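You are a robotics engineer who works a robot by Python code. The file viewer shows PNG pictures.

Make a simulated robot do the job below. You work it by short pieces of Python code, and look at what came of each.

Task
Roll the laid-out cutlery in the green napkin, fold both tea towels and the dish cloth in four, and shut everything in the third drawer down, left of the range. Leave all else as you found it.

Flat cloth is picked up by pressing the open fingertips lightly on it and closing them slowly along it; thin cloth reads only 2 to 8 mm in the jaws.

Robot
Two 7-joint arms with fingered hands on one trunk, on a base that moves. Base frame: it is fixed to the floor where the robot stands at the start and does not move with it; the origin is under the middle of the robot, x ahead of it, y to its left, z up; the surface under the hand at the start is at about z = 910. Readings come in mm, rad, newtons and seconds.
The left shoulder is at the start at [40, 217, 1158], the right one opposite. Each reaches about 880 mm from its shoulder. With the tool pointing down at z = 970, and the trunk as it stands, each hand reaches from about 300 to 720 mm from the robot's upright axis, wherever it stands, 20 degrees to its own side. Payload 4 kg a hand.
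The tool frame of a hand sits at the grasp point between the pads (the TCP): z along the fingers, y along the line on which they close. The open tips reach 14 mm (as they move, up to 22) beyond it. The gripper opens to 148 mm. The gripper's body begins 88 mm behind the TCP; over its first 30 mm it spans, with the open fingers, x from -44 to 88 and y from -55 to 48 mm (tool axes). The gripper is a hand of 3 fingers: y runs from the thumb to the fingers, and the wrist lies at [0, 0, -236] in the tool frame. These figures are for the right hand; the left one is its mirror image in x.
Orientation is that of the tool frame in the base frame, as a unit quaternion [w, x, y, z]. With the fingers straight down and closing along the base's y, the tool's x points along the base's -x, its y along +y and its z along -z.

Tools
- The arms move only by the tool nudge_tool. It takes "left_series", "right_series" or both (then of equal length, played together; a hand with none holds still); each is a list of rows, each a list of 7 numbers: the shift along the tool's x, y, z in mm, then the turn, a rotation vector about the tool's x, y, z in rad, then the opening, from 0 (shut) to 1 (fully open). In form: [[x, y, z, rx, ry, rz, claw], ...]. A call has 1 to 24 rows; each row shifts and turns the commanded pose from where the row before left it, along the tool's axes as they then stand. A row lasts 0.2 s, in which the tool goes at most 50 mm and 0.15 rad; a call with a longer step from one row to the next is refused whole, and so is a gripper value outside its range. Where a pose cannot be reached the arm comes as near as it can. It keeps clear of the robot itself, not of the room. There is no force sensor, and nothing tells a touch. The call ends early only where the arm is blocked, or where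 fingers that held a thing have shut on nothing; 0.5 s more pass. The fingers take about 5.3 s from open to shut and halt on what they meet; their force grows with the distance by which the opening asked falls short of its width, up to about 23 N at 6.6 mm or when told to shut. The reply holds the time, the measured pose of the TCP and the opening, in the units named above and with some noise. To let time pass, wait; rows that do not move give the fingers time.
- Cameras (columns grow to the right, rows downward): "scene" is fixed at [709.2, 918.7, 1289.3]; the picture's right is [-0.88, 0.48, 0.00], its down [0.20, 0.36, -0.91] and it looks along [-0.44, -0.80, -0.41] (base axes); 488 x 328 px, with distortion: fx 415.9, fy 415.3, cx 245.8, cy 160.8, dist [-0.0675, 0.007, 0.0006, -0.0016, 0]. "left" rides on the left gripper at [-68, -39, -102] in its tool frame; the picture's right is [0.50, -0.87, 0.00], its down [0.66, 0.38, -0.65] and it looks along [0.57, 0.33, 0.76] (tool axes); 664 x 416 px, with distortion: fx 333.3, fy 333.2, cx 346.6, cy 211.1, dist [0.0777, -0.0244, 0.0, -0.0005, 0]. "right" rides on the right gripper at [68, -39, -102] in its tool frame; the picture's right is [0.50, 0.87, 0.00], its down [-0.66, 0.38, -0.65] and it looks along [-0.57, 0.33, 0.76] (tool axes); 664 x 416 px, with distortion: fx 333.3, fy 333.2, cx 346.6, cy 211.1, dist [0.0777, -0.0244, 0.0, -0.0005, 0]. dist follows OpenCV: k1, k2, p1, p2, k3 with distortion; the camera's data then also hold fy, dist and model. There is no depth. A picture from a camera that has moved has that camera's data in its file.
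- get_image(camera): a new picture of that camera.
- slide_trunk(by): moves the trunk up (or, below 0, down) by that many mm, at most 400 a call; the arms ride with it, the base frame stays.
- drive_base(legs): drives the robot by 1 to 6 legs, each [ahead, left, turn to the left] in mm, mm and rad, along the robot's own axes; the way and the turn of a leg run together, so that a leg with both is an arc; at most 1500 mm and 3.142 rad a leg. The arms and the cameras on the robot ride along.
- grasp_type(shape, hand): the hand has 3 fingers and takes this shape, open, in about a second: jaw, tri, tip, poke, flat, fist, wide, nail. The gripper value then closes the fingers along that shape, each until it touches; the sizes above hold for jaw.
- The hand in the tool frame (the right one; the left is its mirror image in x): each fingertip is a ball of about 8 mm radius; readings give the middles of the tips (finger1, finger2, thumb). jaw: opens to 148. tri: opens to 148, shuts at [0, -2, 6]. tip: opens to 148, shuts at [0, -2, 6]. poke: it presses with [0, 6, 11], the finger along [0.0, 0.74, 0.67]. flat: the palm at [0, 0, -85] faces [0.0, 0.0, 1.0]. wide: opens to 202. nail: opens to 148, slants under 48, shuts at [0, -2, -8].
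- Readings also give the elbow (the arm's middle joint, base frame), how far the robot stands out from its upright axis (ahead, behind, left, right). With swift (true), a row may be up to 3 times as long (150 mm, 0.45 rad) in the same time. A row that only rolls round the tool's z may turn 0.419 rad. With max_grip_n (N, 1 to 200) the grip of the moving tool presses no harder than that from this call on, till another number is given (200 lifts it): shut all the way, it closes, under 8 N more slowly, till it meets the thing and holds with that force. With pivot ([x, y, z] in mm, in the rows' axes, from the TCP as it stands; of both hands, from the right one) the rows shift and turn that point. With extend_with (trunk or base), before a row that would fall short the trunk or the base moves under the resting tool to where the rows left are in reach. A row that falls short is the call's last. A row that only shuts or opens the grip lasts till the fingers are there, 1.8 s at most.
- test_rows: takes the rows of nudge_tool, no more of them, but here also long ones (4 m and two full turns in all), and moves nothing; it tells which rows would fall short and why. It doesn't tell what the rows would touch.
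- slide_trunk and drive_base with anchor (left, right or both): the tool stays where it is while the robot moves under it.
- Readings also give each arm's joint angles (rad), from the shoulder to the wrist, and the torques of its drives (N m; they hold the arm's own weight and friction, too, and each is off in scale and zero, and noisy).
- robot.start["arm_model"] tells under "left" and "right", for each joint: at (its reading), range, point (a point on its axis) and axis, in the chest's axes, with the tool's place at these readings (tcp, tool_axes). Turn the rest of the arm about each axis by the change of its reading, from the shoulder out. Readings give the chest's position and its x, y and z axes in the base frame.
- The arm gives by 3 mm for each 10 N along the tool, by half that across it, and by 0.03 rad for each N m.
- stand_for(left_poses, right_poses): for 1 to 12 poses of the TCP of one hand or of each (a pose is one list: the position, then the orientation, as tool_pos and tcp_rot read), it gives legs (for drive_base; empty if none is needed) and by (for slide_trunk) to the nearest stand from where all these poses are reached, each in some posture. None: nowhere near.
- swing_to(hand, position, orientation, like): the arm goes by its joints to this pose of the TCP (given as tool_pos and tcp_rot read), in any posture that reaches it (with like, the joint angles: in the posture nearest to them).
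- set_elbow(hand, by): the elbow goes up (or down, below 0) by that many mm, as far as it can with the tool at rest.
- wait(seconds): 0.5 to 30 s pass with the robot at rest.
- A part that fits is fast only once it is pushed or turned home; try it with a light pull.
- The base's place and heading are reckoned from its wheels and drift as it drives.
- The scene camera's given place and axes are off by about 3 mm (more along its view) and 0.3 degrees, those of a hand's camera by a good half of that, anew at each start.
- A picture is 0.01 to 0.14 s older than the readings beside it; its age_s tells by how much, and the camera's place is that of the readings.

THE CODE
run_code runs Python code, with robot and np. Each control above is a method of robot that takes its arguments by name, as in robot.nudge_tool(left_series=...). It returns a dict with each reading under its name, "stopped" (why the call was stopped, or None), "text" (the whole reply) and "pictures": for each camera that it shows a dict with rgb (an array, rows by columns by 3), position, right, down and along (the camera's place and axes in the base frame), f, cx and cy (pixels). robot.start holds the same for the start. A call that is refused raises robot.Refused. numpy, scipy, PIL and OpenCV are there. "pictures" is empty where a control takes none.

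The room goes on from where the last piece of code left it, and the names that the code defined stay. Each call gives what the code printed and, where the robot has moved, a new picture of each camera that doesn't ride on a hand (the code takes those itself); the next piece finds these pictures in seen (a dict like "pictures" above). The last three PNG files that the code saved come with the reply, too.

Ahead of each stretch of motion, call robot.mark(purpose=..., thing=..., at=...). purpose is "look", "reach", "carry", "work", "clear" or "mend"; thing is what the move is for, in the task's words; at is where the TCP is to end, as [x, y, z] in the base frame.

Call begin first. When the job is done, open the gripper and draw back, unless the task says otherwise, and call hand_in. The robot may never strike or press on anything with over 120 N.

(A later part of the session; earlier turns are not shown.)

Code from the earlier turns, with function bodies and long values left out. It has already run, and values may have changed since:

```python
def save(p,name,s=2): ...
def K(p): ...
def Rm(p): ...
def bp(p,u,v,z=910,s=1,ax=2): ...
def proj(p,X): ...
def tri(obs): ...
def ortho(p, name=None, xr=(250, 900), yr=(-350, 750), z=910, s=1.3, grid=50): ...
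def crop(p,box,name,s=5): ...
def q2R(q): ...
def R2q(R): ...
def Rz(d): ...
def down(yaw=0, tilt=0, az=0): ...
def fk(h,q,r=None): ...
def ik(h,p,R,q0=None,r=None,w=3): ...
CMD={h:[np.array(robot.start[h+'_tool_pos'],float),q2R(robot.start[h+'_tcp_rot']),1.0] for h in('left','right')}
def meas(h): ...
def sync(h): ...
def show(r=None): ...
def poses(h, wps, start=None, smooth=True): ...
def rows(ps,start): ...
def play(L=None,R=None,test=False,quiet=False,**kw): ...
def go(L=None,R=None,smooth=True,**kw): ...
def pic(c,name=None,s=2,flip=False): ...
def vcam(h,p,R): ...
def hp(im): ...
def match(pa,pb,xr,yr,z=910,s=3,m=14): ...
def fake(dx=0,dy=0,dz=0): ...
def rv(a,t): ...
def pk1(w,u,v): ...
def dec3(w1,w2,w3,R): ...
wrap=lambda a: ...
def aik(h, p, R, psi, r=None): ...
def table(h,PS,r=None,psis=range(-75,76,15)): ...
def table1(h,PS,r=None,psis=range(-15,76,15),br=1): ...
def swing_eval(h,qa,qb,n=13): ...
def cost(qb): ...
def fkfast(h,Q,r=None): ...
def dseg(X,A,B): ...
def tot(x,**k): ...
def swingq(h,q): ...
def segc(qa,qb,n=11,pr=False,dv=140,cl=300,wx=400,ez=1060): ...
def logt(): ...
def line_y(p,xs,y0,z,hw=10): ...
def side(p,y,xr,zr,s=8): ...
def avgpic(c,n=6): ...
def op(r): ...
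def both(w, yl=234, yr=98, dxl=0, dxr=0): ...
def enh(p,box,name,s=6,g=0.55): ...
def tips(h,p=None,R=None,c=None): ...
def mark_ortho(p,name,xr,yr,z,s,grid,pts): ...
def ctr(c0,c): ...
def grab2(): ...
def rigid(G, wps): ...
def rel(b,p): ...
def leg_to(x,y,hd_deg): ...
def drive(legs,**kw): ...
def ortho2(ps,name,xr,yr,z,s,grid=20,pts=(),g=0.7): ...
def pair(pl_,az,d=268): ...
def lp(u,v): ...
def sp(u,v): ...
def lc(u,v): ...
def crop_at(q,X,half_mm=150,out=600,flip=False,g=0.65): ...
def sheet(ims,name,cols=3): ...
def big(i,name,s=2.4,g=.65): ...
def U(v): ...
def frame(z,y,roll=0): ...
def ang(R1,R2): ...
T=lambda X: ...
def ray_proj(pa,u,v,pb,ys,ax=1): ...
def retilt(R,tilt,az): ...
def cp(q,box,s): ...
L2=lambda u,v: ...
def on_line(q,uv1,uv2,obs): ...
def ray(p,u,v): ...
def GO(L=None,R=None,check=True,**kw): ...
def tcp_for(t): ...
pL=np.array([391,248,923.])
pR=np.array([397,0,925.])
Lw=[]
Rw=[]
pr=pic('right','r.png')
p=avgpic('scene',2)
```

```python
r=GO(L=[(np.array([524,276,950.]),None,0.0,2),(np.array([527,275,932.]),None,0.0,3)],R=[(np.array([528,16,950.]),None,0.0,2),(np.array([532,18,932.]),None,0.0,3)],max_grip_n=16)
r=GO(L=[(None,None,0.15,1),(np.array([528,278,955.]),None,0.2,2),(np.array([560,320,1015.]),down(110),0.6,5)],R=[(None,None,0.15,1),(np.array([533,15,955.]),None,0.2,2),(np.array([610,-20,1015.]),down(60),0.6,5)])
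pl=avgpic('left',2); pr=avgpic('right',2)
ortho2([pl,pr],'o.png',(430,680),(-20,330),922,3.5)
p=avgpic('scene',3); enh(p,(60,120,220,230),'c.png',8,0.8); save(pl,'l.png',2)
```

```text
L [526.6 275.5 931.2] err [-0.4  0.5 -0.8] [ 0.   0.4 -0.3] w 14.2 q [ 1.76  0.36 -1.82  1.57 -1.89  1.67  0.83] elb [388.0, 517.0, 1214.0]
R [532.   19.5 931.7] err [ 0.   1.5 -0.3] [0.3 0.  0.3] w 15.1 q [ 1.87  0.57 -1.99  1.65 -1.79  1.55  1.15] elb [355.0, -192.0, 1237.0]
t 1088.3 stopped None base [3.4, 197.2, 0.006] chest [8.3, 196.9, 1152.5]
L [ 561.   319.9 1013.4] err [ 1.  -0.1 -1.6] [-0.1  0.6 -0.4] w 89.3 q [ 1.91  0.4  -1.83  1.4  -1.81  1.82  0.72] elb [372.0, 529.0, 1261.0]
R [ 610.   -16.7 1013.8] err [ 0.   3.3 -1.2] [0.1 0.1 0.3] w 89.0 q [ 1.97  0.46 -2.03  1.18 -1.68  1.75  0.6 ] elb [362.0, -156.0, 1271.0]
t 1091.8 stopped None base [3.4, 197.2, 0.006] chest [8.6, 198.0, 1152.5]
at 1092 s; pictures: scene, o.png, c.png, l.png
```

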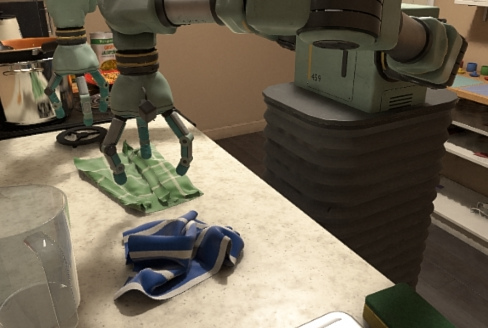

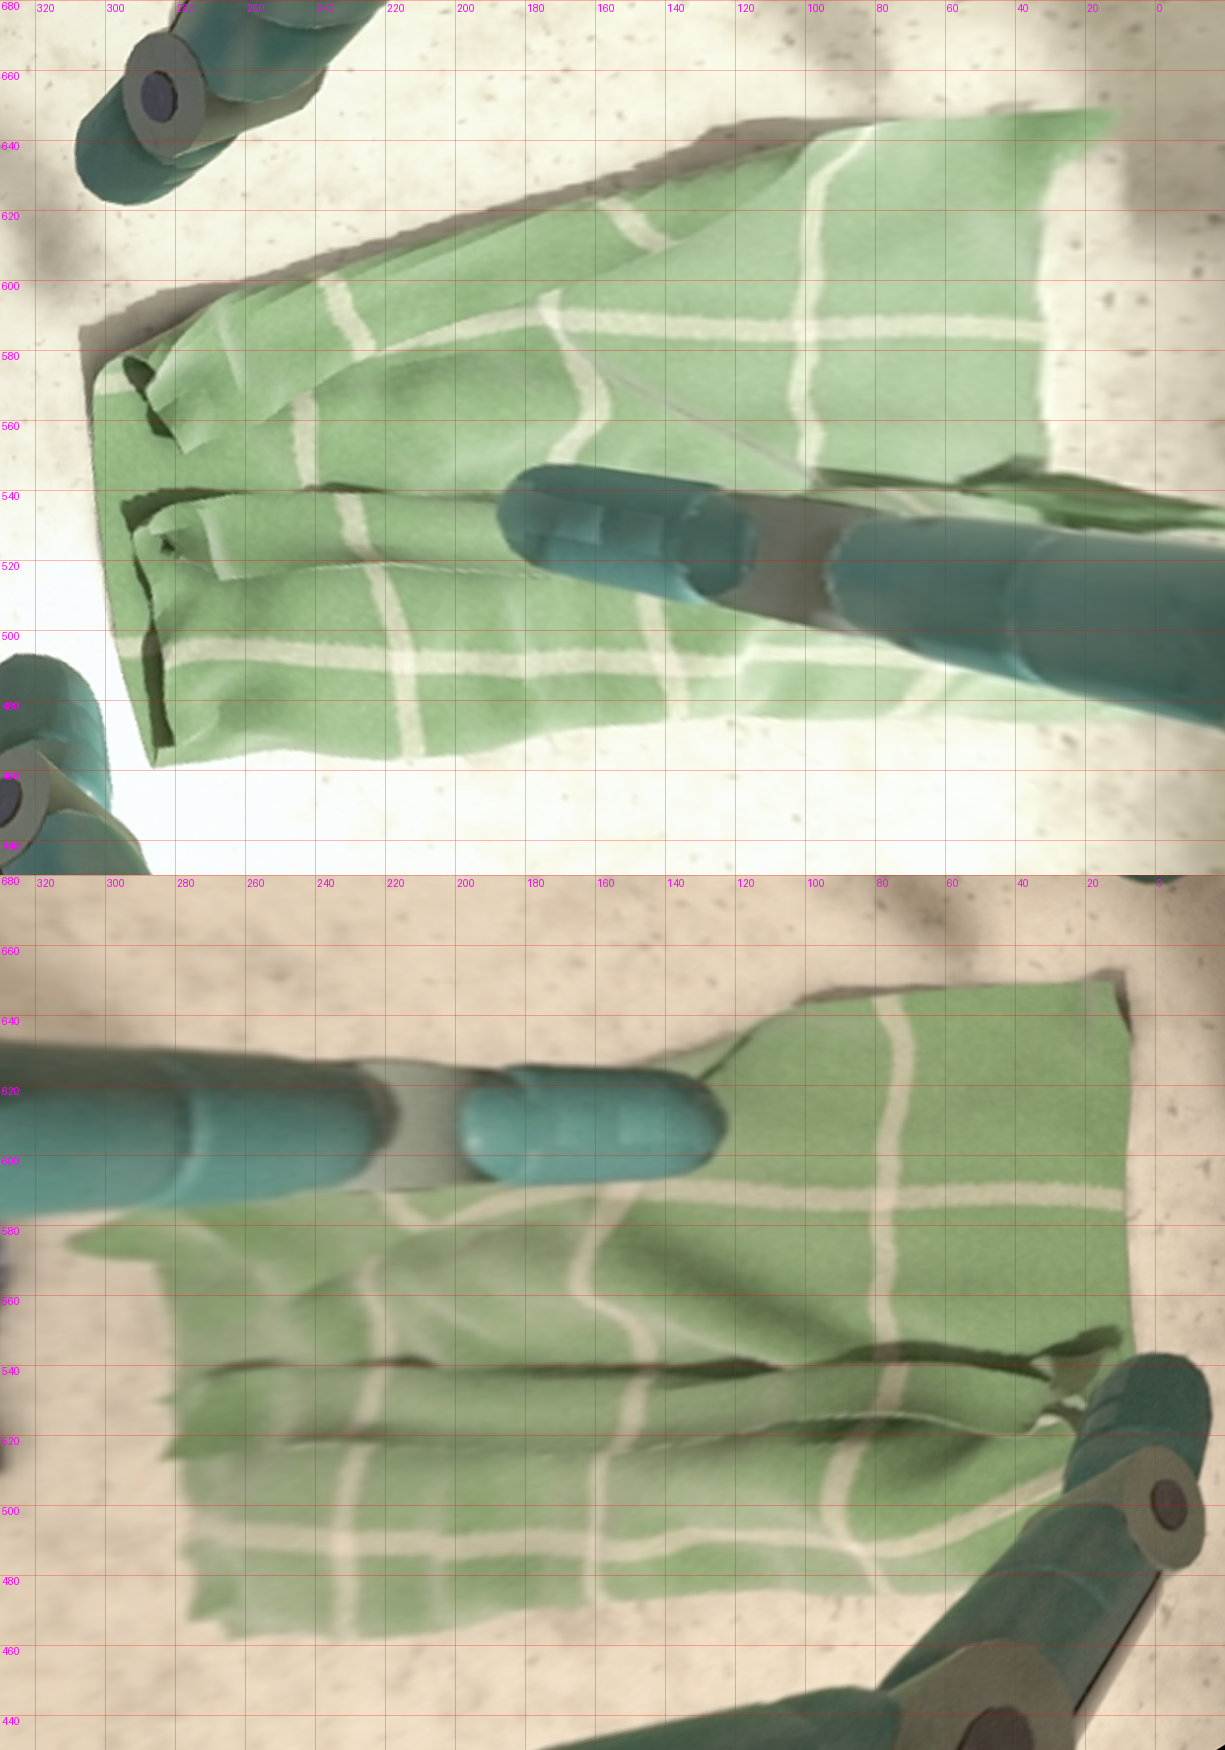

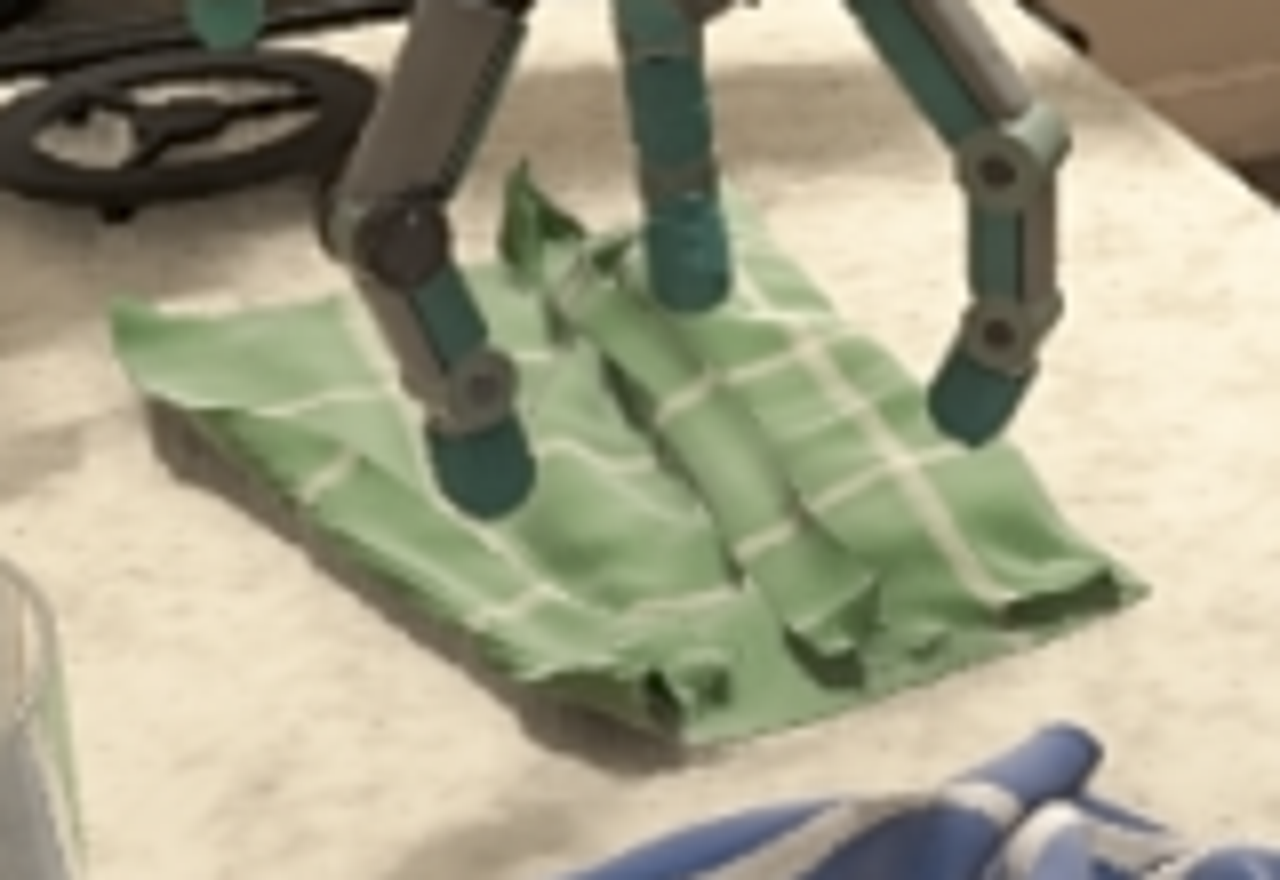

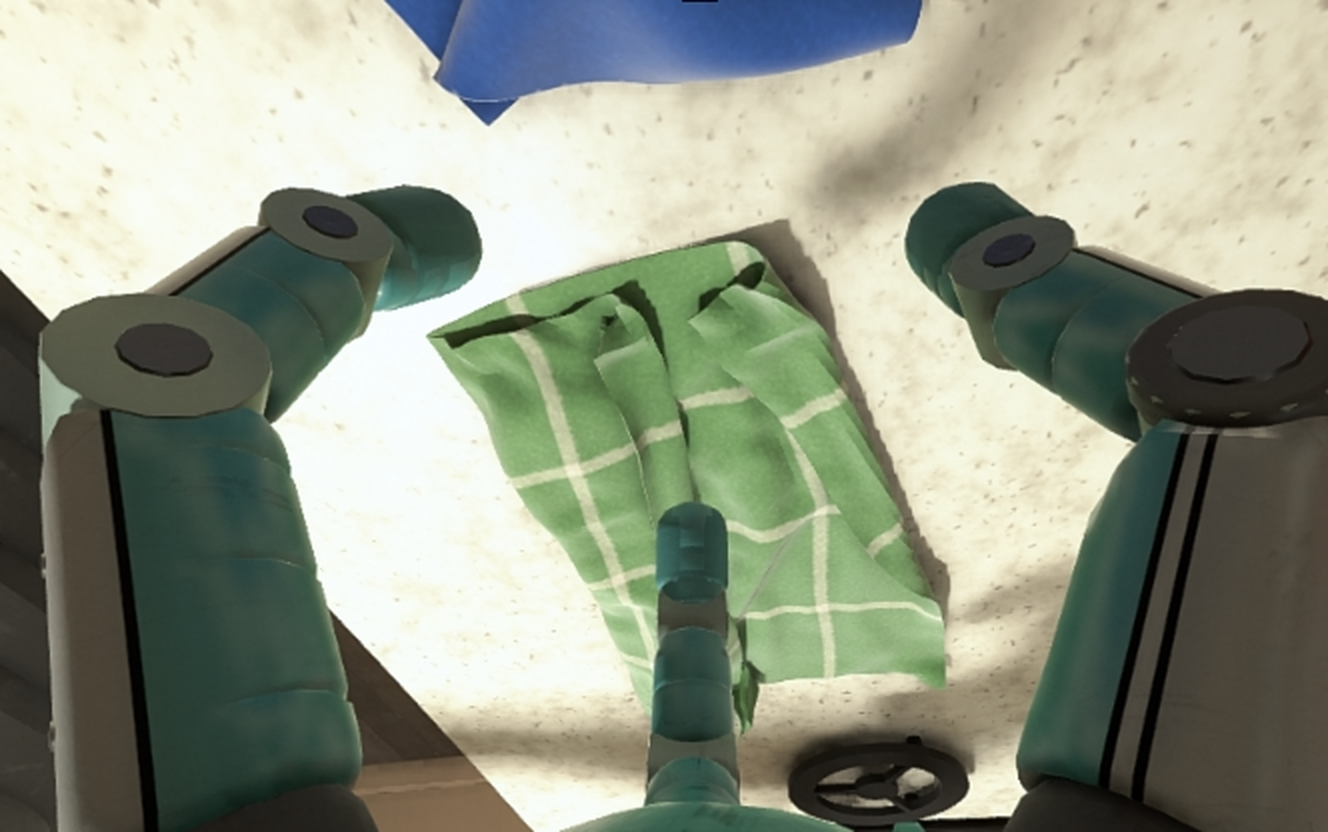

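```python
PL2,PR2=pl,pr
robot.mark(purpose='reach',thing='green napkin',at=[565,274,931])
r=GO(L=[(np.array([565,276,975.]),down(120),0.22,5)],R=[(np.array([630,26,975.]),down(45,4,0),0.3,5)])
pl=avgpic('left',2); pr=avgpic('right',2); save(pl,'l.png',2); save(pr,'r.png',2)
ortho2([pl,PL2],'o.png',(510,610),(230,320),930,7,grid=10)
```

```text
L [565.1 276.5 973.2] err [ 0.1  0.5 -1.8] [-0.3  0.6 -0.4] w 32.4 q [ 1.82  0.3  -1.8   1.36 -1.85  1.77  0.98] elb [389.0, 498.0, 1233.0]
R [629.9  26.  974.7] err [-0.1  0.  -0.3] [0.6 0.  0.5] w 43.7 q [ 1.87  0.4  -1.98  1.19 -1.73  1.62  1.01] elb [379.0, -134.0, 1245.0]
t 1094.0 stopped None base [3.4, 197.2, 0.006] chest [8.6, 197.1, 1152.5]
at 1094 s; pictures: scene, l.png, r.png, o.png
```

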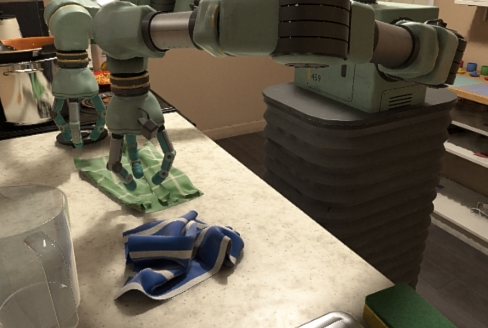

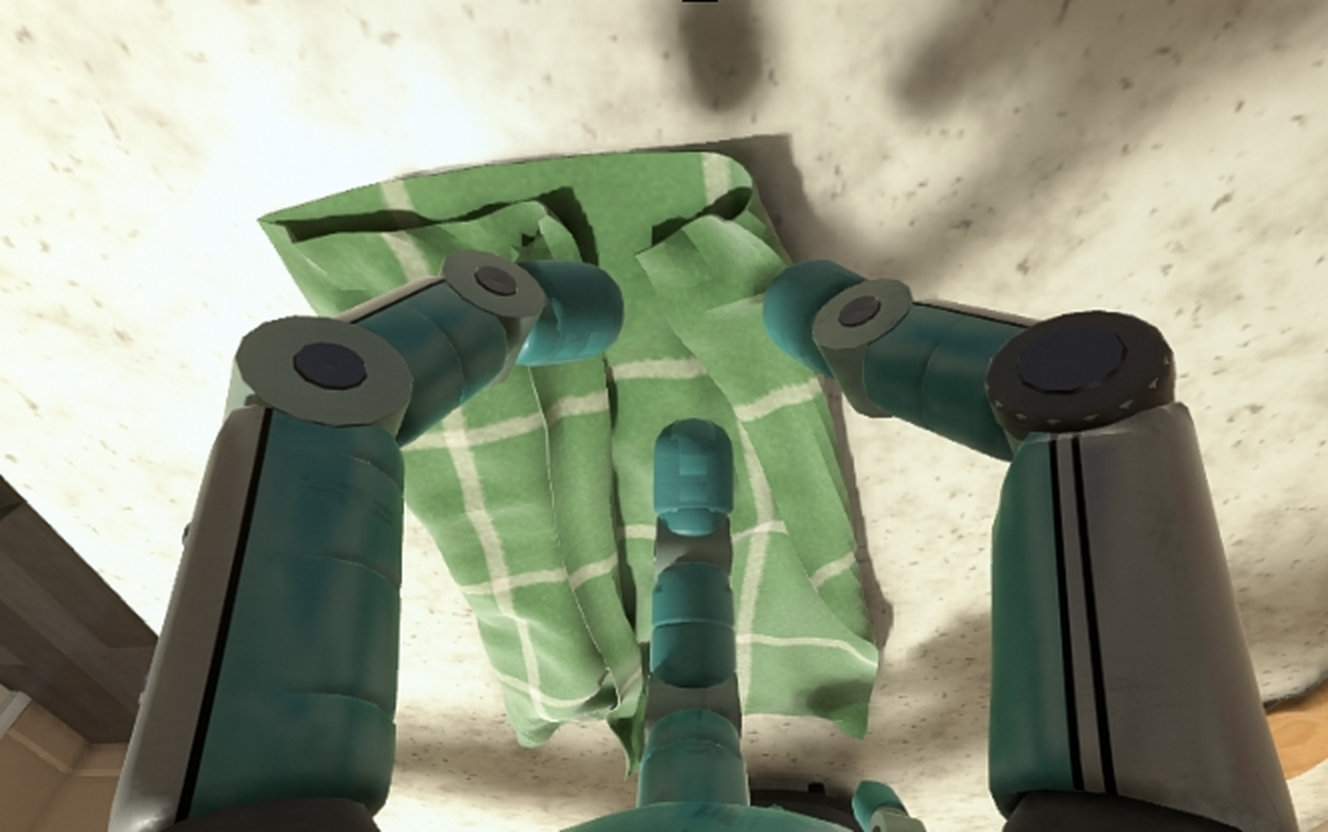

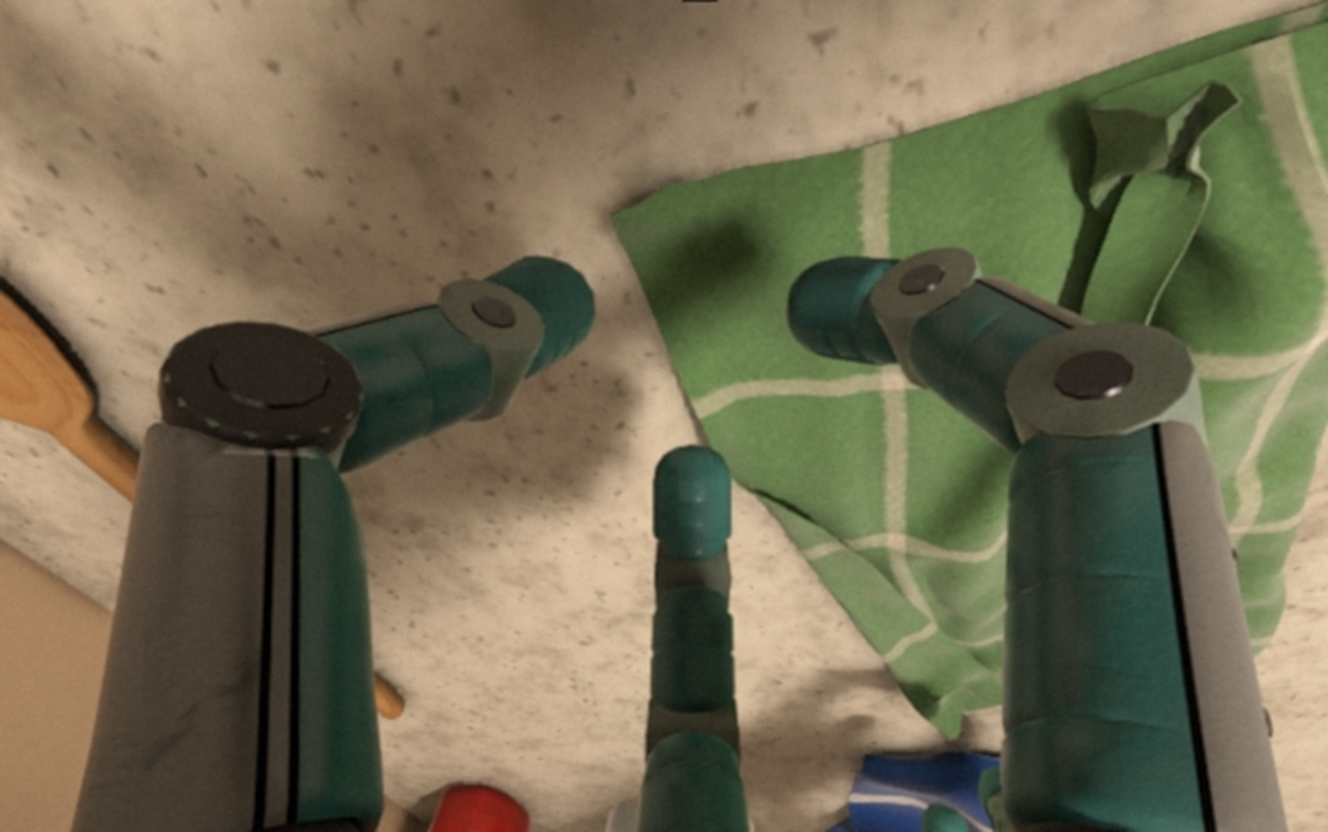

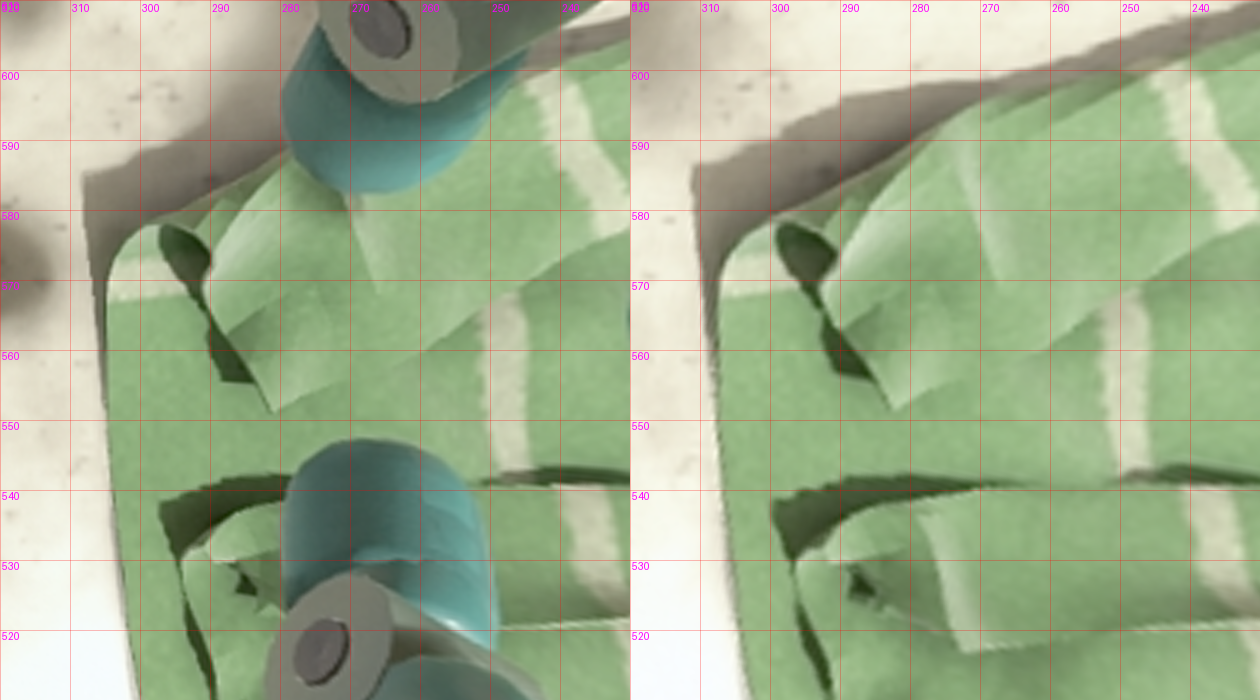

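```python
pL=np.array([560,275.5,930.5]); pR=np.array([622.5,39.5,922.])
r=GO(L=[(pL+[0,0,16],None,0.14,3),(pL,None,0.14,3),(None,None,0.02,8),(None,None,0.0,2)],R=[(pR+[0,0,16],down(45),0.27,3),(pR,None,0.27,3),(None,None,0.03,8),(None,None,0.0,2)],max_grip_n=16,smooth=False)
robot.mark(purpose='work',thing='green napkin',at=[435,280,940])
r=GO(L=[(np.array([564,280,958.]),None,0.0,4)],R=[(np.array([618,36,950.]),None,0.0,4)],max_grip_n=16)
pl=pic('left','l.png'); pr=pic('right','r.png')
p=avgpic('scene',2); enh(p,(60,120,220,230),'c.png',8,0.8)
```

```text
L [559.2 276.1 929.1] err [-0.8  0.6 -1.4] [-0.3  0.6 -0.4] w 10.1 q [ 1.74  0.32 -1.81  1.41 -1.89  1.69  1.05] elb [393.0, 502.0, 1206.0]
R [622.6  40.2 922.9] err [0.1 0.7 0.9] [ 0.1 -0.1  0.4] w 14.9 q [ 1.78  0.35 -1.99  1.13 -1.72  1.61  1.01] elb [391.0, -117.0, 1214.0]
t 1099.0 stopped None base [3.4, 197.2, 0.006] chest [8.2, 197.2, 1152.5]
STOP time: 1100.3
left_tool_pos: [563.3, 280.7, 957.0]
left_tcp_rot: [0.005, 0.864, -0.503, -0.003]
left_grip_width: 0.0
left_shape: jaw
left_fingertips: [[-7.0, 3.4, 6.9], [7.5, 4.1, 7.2], [0.0, -8.1, 6.8]]
left_joint angles: [1.789, 0.321, -1.808, 1.386, -1.862, 1.738, 1.004]
left_joint torques: [23.07, 0.09, 8.24, -1.5, 0.0, 0.18, 0.09]
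left_elbow: [390.0, 502.9, 1224.0]
right_tool_pos: [617.8, 36.7, 950.1]
right_tcp_rot: [0.001, -0.386, 0.923, 0.002]
right_grip_width: 14.9
right_shape: jaw
right_fingertips: [[5.8, 3.7, 2.6], [-4.6, 2.8, 1.9], [-0.2, -10.3, 2.7]]
right_joint angles: [1.829, 0.367, -1.986, 1.164, -1.712, 1.648, 0.998]
right_joint torques: [19.91, 0.41, 5.32, -1.64, -0.18, 0.1, 0.04]
right_elbow: [386.0, -123.0, 1231.0]
left joints allow a turn about the tool's z of: [4.014, -2.094]
right joints allow a turn about the tool's z of: [2.094, -3.84]
trunk travel left (down, up): [-324.0, 182.0]
robot x, y, heading: [3.4, 197.2, 0.006]
stands out: [670.0, 280.0, 380.0, 400.0]
chest position: [8.5, 197.2, 1152.5]
chest axes: [[1.0, 0.0036, -0.0054], [-0.0036, 1.0, 0.0002], [0.0054, -0.0002, 1.0]]
stopped in row 4 (left hand): the held thing left the tool; the commanded pose is now the measured one
L [563.3 280.7 957. ] err [-0.7  0.7 -1. ] [-0.3  0.6 -0.4] w 0.0 q [ 1.79  0.32 -1.81  1.39 -1.86  1.74  1.  ] elb [390.0, 502.9, 1224.0]
R [617.8  36.7 950.1] err [-0.2  0.7  0.1] [ 0.3 -0.   0.4] w 14.9 q [ 1.83  0.37 -1.99  1.16 -1.71  1.65  1.  ] elb [386.0, -123.0, 1231.0]
t 1100.3 stopped stopped in row 4 (left hand): the held thing left the tool; the commanded pose is now the measured one base [3.4, 197.2, 0.006] chest [8.5, 197.2, 1152.5]
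at 1101 s; pictures: scene, l.png, r.png, c.png
```

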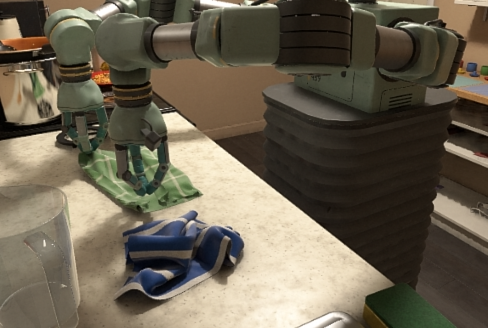

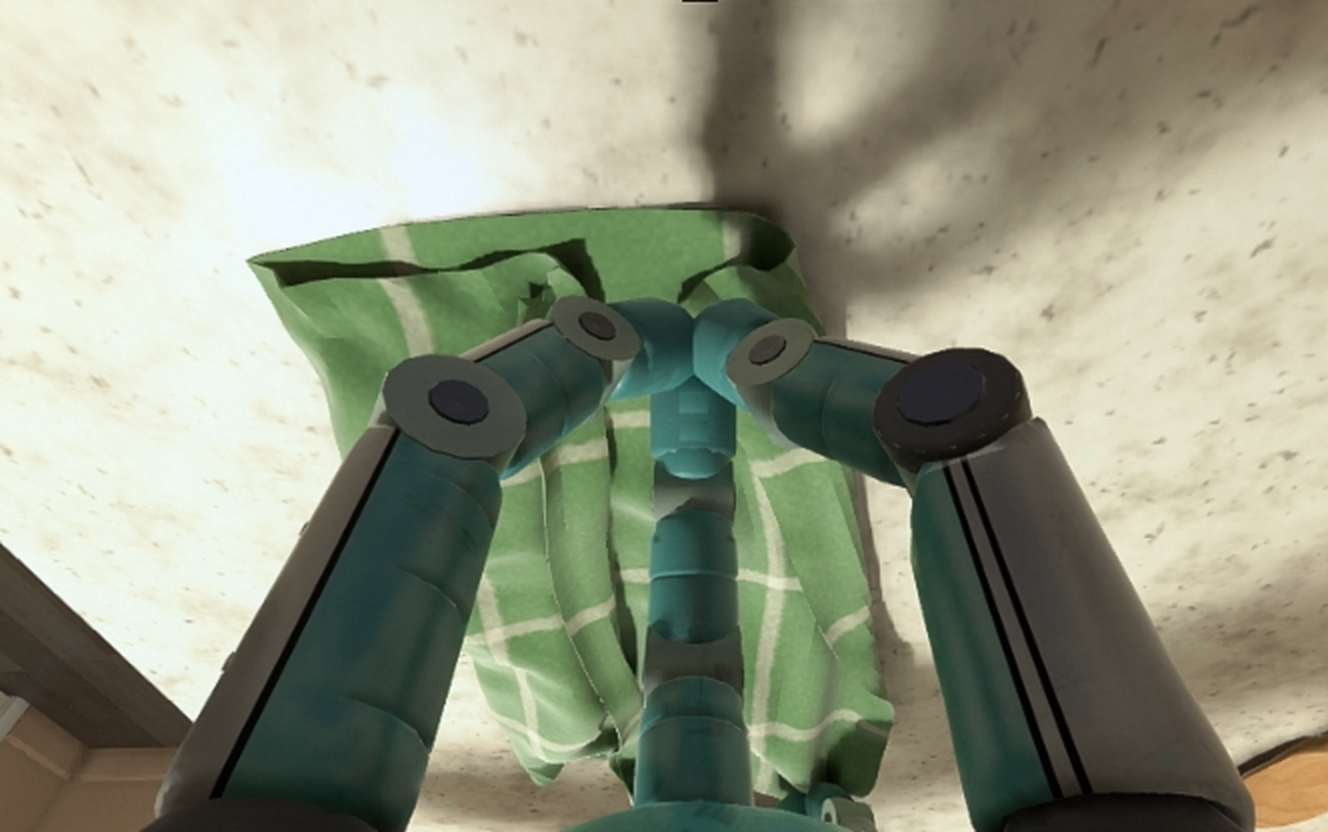

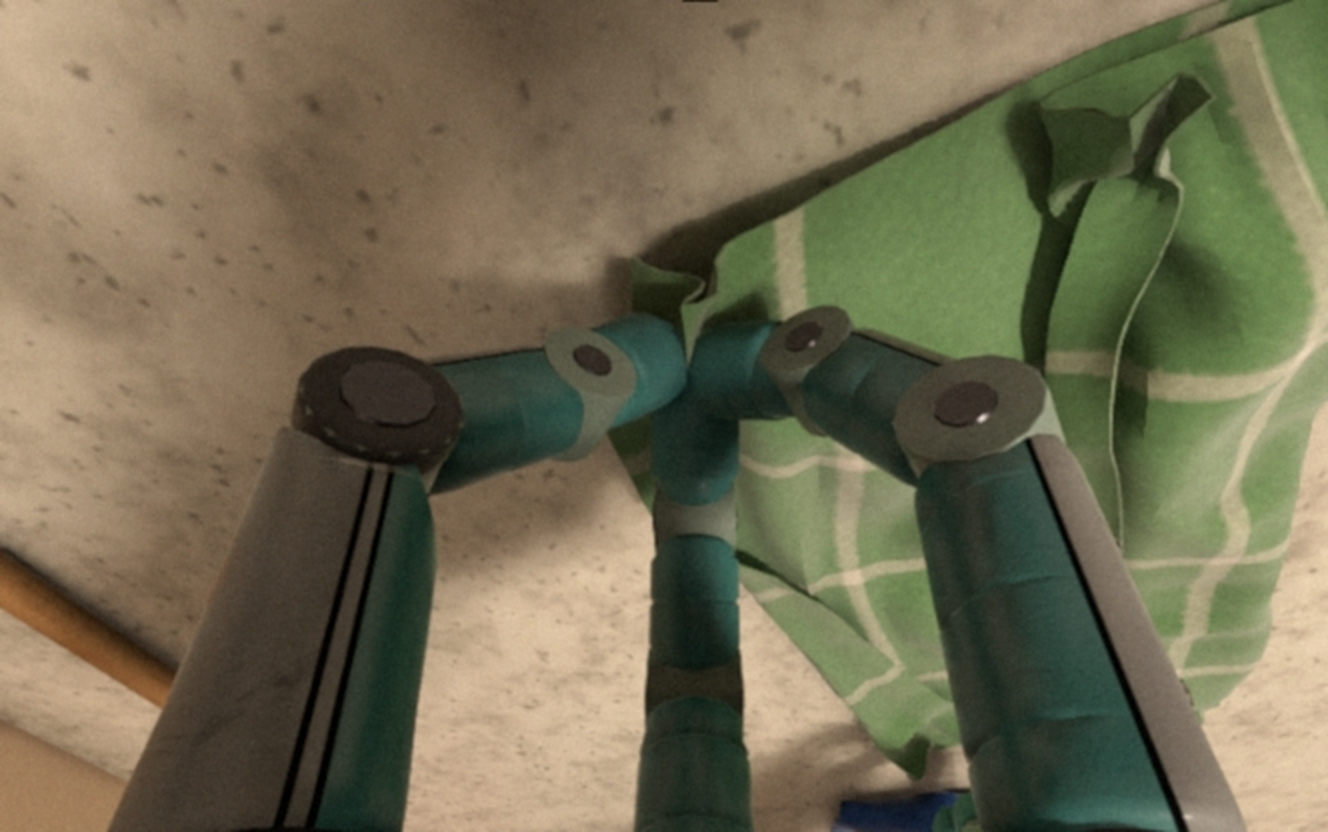

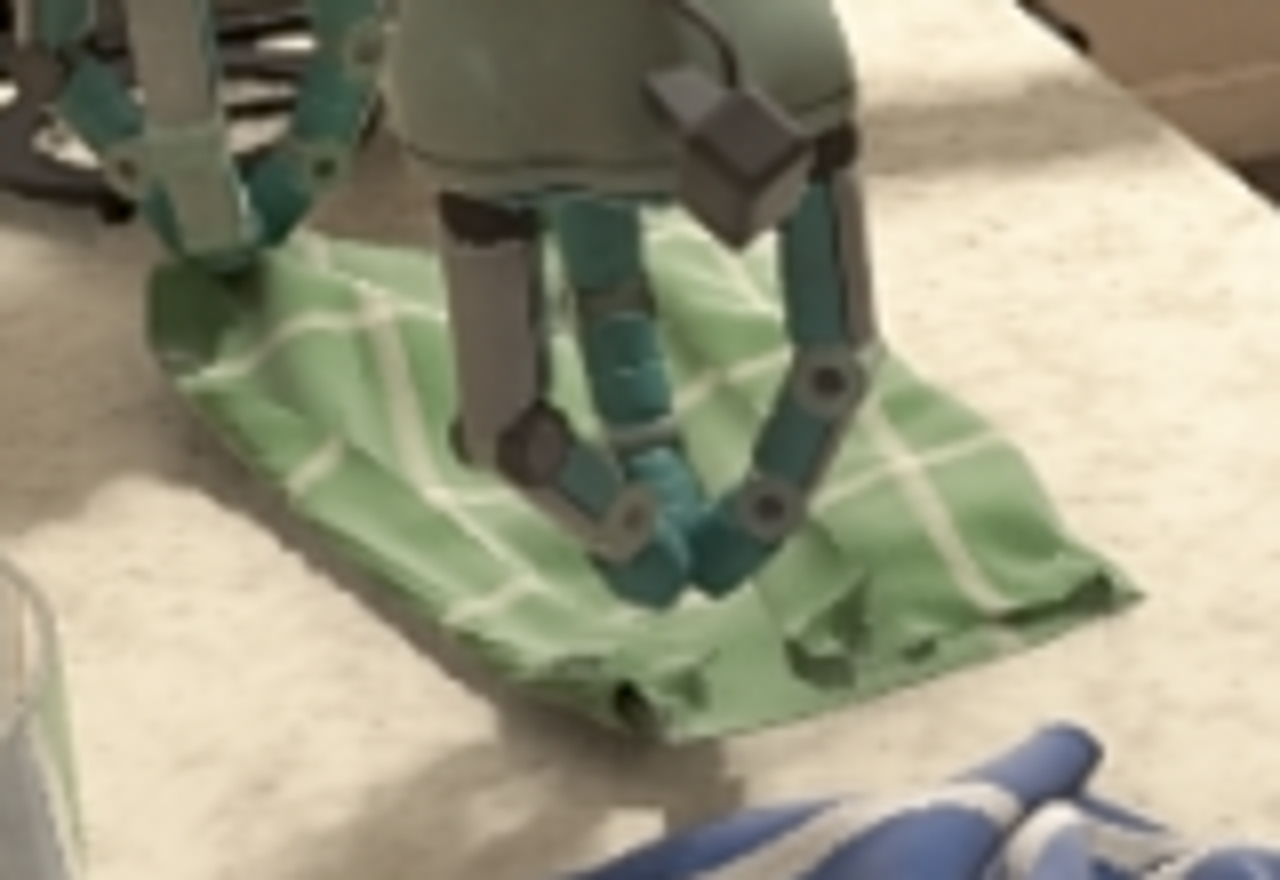

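```python
sync('left'); sync('right'); CMD['left'][2]=0.0; CMD['right'][2]=0.0; CMD['left'][1]=down(120); CMD['right'][1]=down(45)
robot.mark(purpose='mend',thing='green napkin',at=[568,270,931])
r=GO(L=[(np.array([568,271,965.]),down(60),0.27,7)],max_grip_n=16)
pl=avgpic('left',2); save(pl,'l.png',2)
ortho2([pl],'o.png',(510,620),(210,320),924,8,grid=10,pts=tips('left',np.array([568,270,930.]),down(60),0.27))
```

```text
L [568.4 271.3 964.9] err [ 0.4  0.3 -0.1] [-0.5  0.5 -0.3] w 40.8 q [ 1.83  0.28 -1.87  1.34 -1.78  1.7  -0.05] elb [390.0, 490.0, 1238.0]
R [617.9  36.7 950. ] err [ 0.1  0.  -0.1] [0.2 0.1 0.4] w 14.9 q [ 1.83  0.37 -1.99  1.16 -1.71  1.65  1.  ] elb [386.0, -123.0, 1231.0]
t 1102.7 stopped None base [3.4, 197.2, 0.006] chest [8.7, 197.2, 1152.5]
at 1103 s; pictures: scene, l.png, o.png
```

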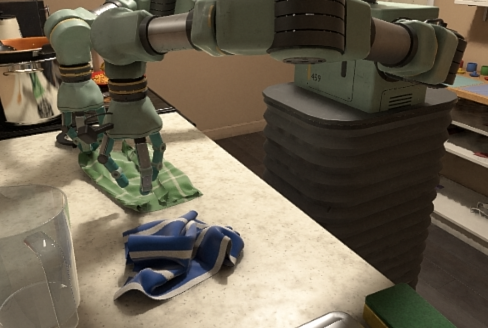

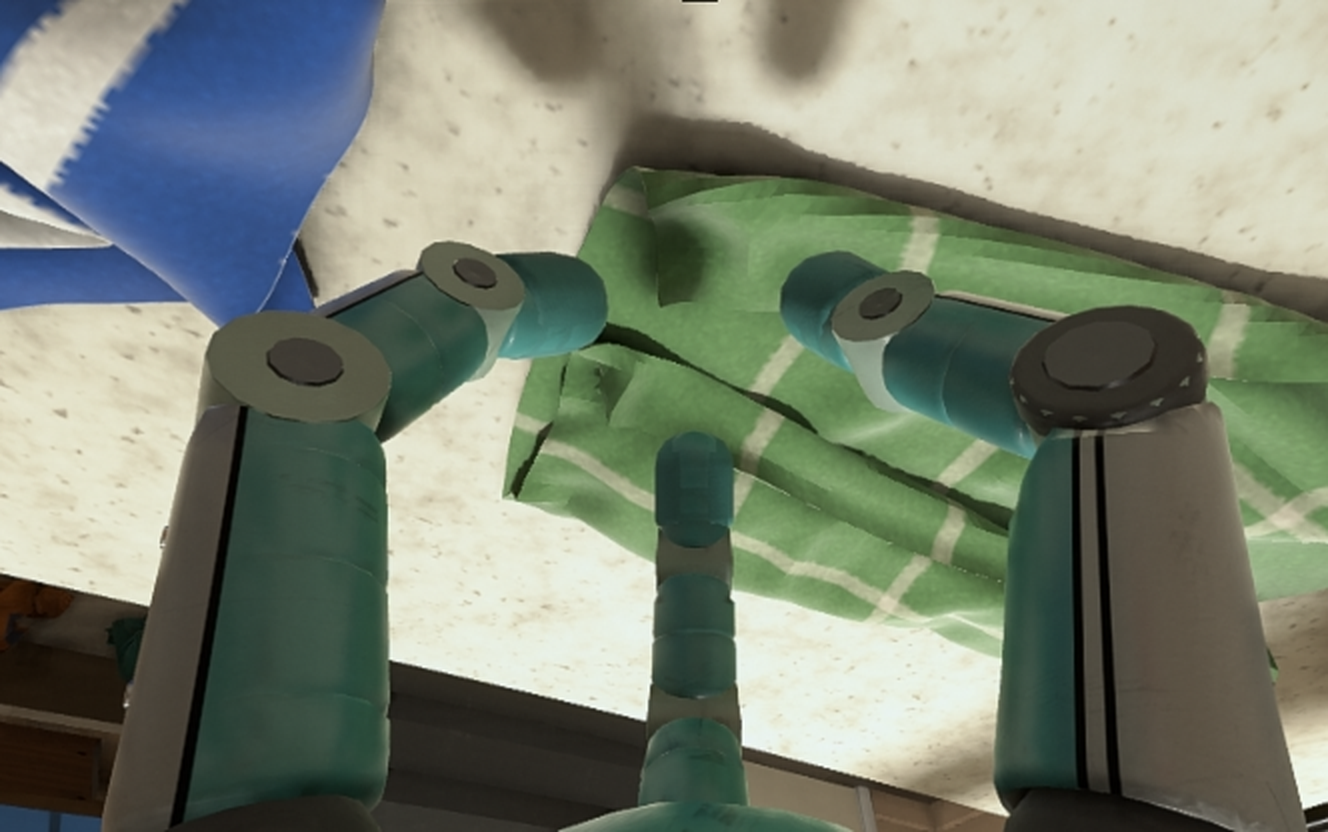

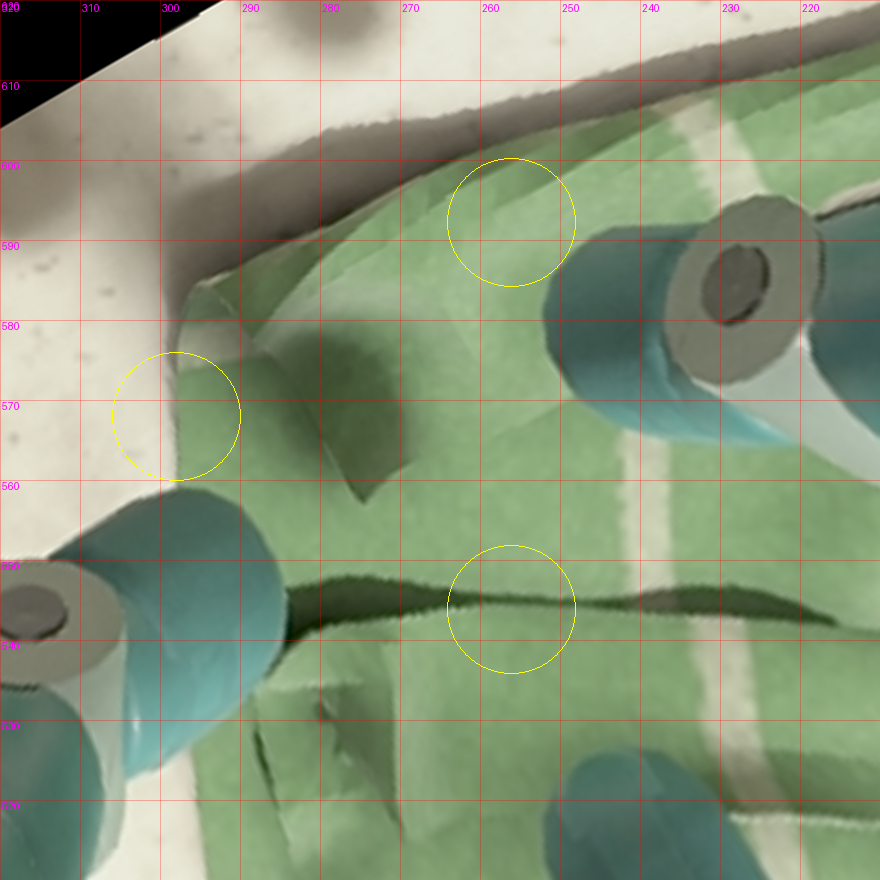

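```python
pL=np.array([572,269.5,929.5])
r=GO(L=[(pL+[0,0,12],None,0.26,3),(pL,None,0.26,2),(None,None,0.03,6),(None,None,0.0,2)],max_grip_n=16,smooth=False)
pl=pic('left','l0.png')
r=GO(L=[(np.array([580,276,960.]),None,0.0,4)],max_grip_n=16)
pl=pic('left','l.png')
p=avgpic('scene',2); enh(p,(60,120,220,230),'c.png',8,0.8)
```

```text
L [571.8 269.  929. ] err [-0.2 -0.5 -0.5] [-0.4  0.4 -0.3] w 13.0 q [ 1.77  0.27 -1.88  1.33 -1.8   1.64 -0.02] elb [395.0, 486.0, 1215.0]
R [617.9  36.6 950. ] err [ 0.1 -0.1 -0.1] [0.2 0.1 0.4] w 14.6 q [ 1.83  0.37 -1.99  1.16 -1.71  1.65  1.  ] elb [386.0, -123.0, 1231.0]
t 1106.0 stopped None base [3.4, 197.2, 0.006] chest [8.7, 197.1, 1152.5]
L [579.4 276.1 959.7] err [-0.6  0.1 -0.3] [-0.4  0.4 -0.3] w 10.3 q [ 1.82  0.27 -1.88  1.29 -1.78  1.69 -0.09] elb [392.0, 486.0, 1234.0]
R [617.8  36.5 950.1] err [ 0.  -0.2  0. ] [0.2 0.1 0.4] w 14.6 q [ 1.83  0.37 -1.99  1.16 -1.71  1.65  1.  ] elb [386.0, -123.0, 1231.0]
t 1107.7 stopped None base [3.4, 197.2, 0.006] chest [8.6, 197.1, 1152.5]
at 1109 s; pictures: scene, l0.png, l.png, c.png
```

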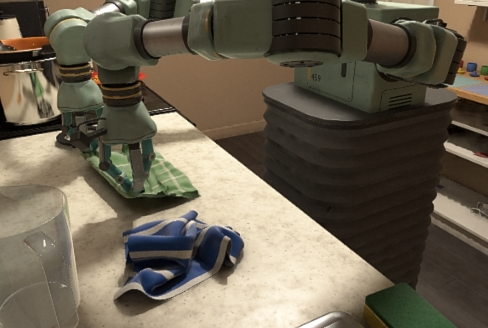

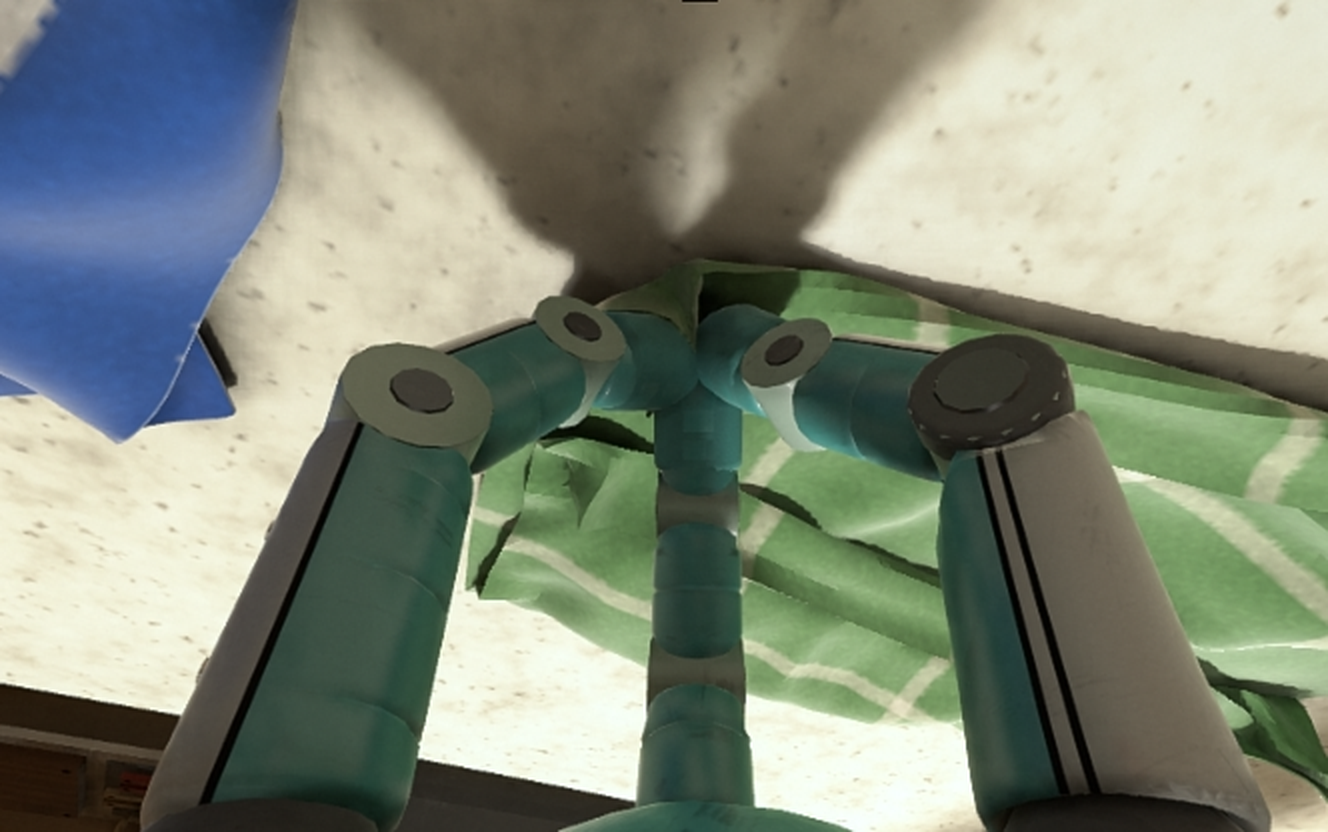

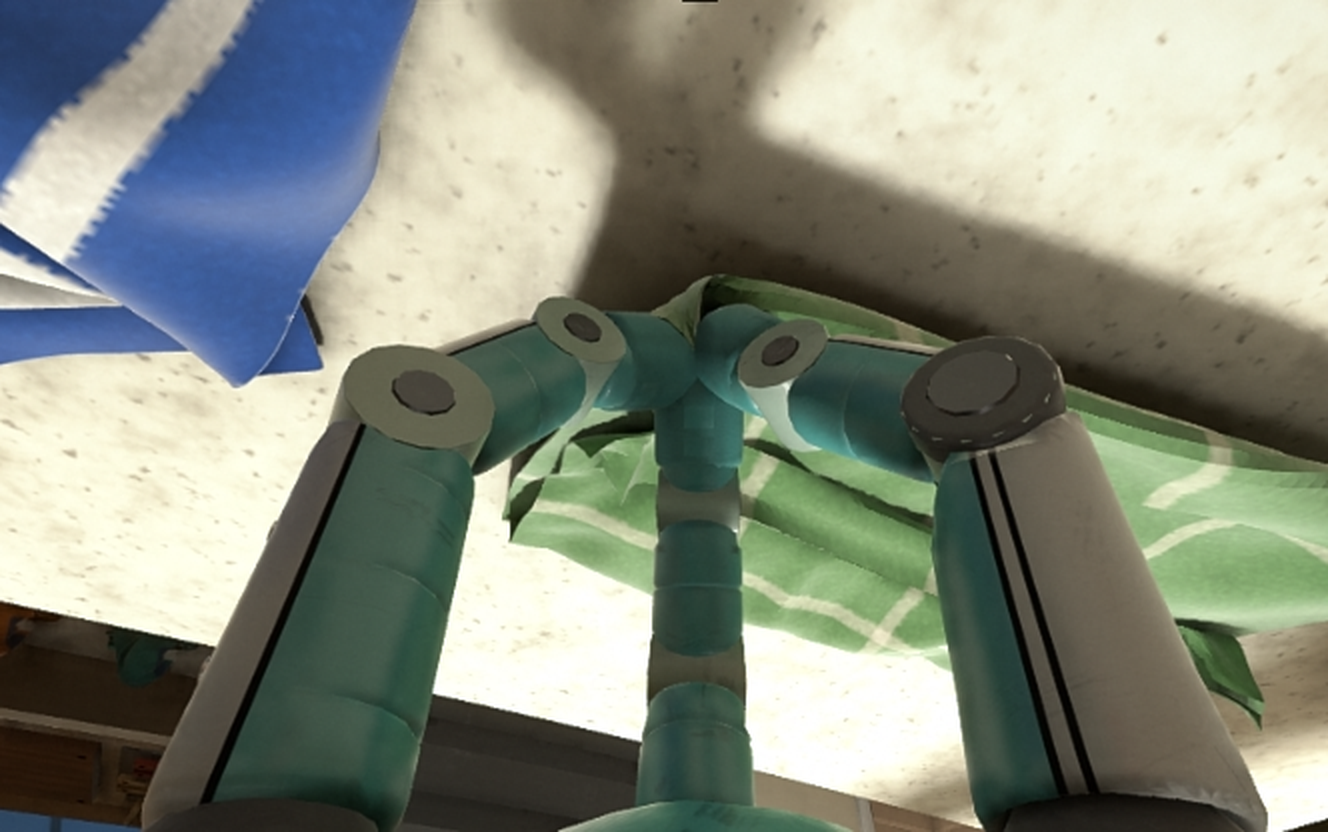

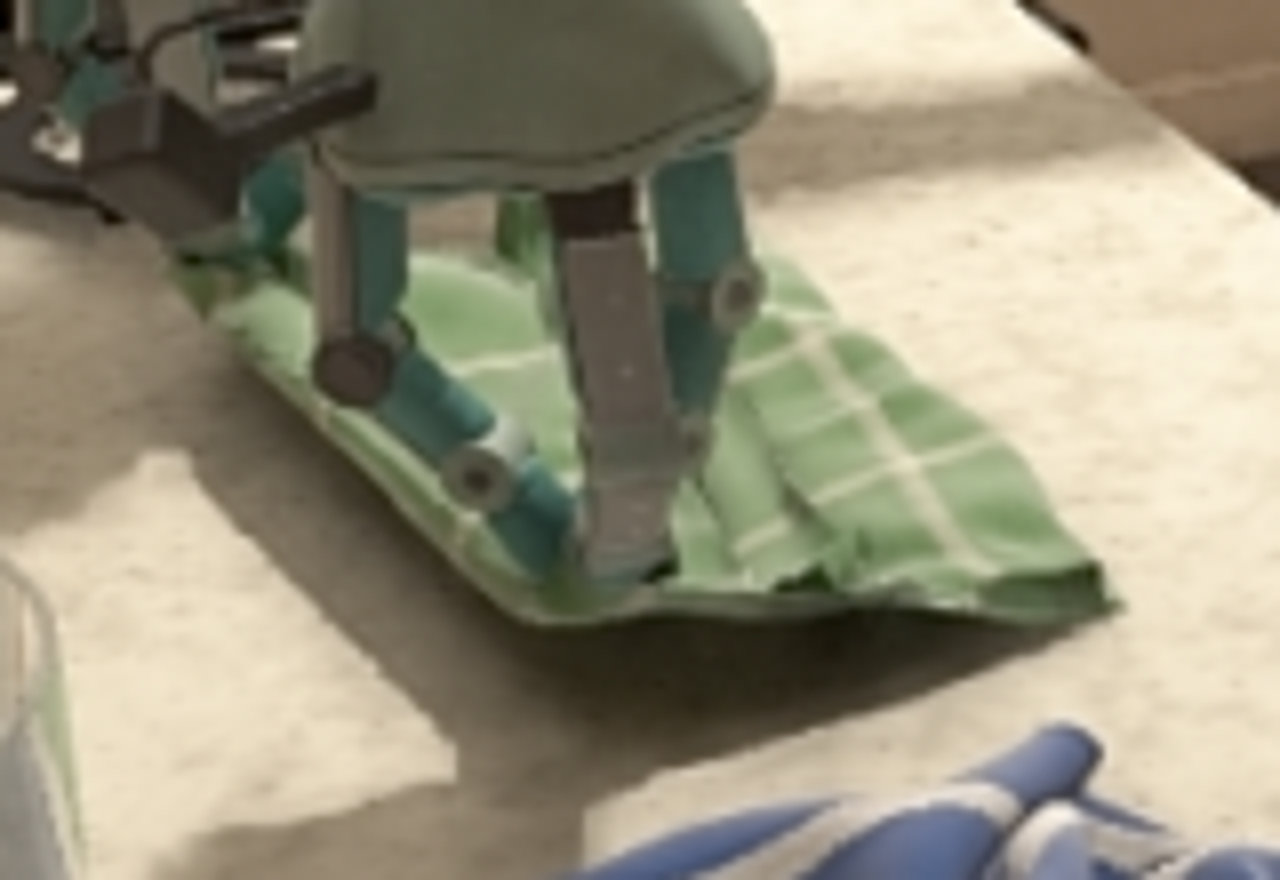

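```python
r=GO(L=[(np.array([584,277,936.]),None,0.0,3)],R=[(np.array([626,30,945.]),None,0.0,3)],max_grip_n=16)
r=GO(L=[(None,None,0.2,1),(np.array([584,279,960.]),None,0.25,2),(np.array([580,285,985.]),down(110),0.35,6)],max_grip_n=16)
pl=avgpic('left',2); save(pl,'l.png',2)
ortho2([pl],'o.png',(510,640),(200,320),924,7,grid=10)
p=avgpic('scene',3); enh(p,(70,150,190,230),'c.png',10,0.8)
```

```text
L [583.8 276.9 935.8] err [-0.2 -0.1 -0.2] [-0.3  0.6 -0.3] w 10.3 q [ 1.78  0.27 -1.89  1.27 -1.79  1.66 -0.08] elb [395.0, 485.0, 1218.0]
R [625.8  31.1 945.5] err [-0.2  1.1  0.5] [0.2 0.1 0.4] w 14.6 q [ 1.81  0.36 -1.99  1.11 -1.71  1.65  0.96] elb [388.0, -120.0, 1227.0]
t 1115.2 stopped None base [3.4, 197.2, 0.006] chest [8.7, 197.1, 1152.5]
L [580.5 285.  984. ] err [ 0.5  0.  -1. ] [-0.4  0.4 -0.4] w 51.8 q [ 1.84  0.29 -1.84  1.28 -1.8   1.77  0.73] elb [388.0, 493.0, 1243.0]
R [625.8  31.  945.5] err [-0.2  1.   0.5] [0.2 0.1 0.4] w 14.6 q [ 1.81  0.36 -1.99  1.11 -1.71  1.65  0.96] elb [388.0, -120.0, 1227.0]
t 1118.5 stopped None base [3.4, 197.2, 0.006] chest [8.7, 197.2, 1152.5]
at 1119 s; pictures: scene, l.png, o.png, c.png
```

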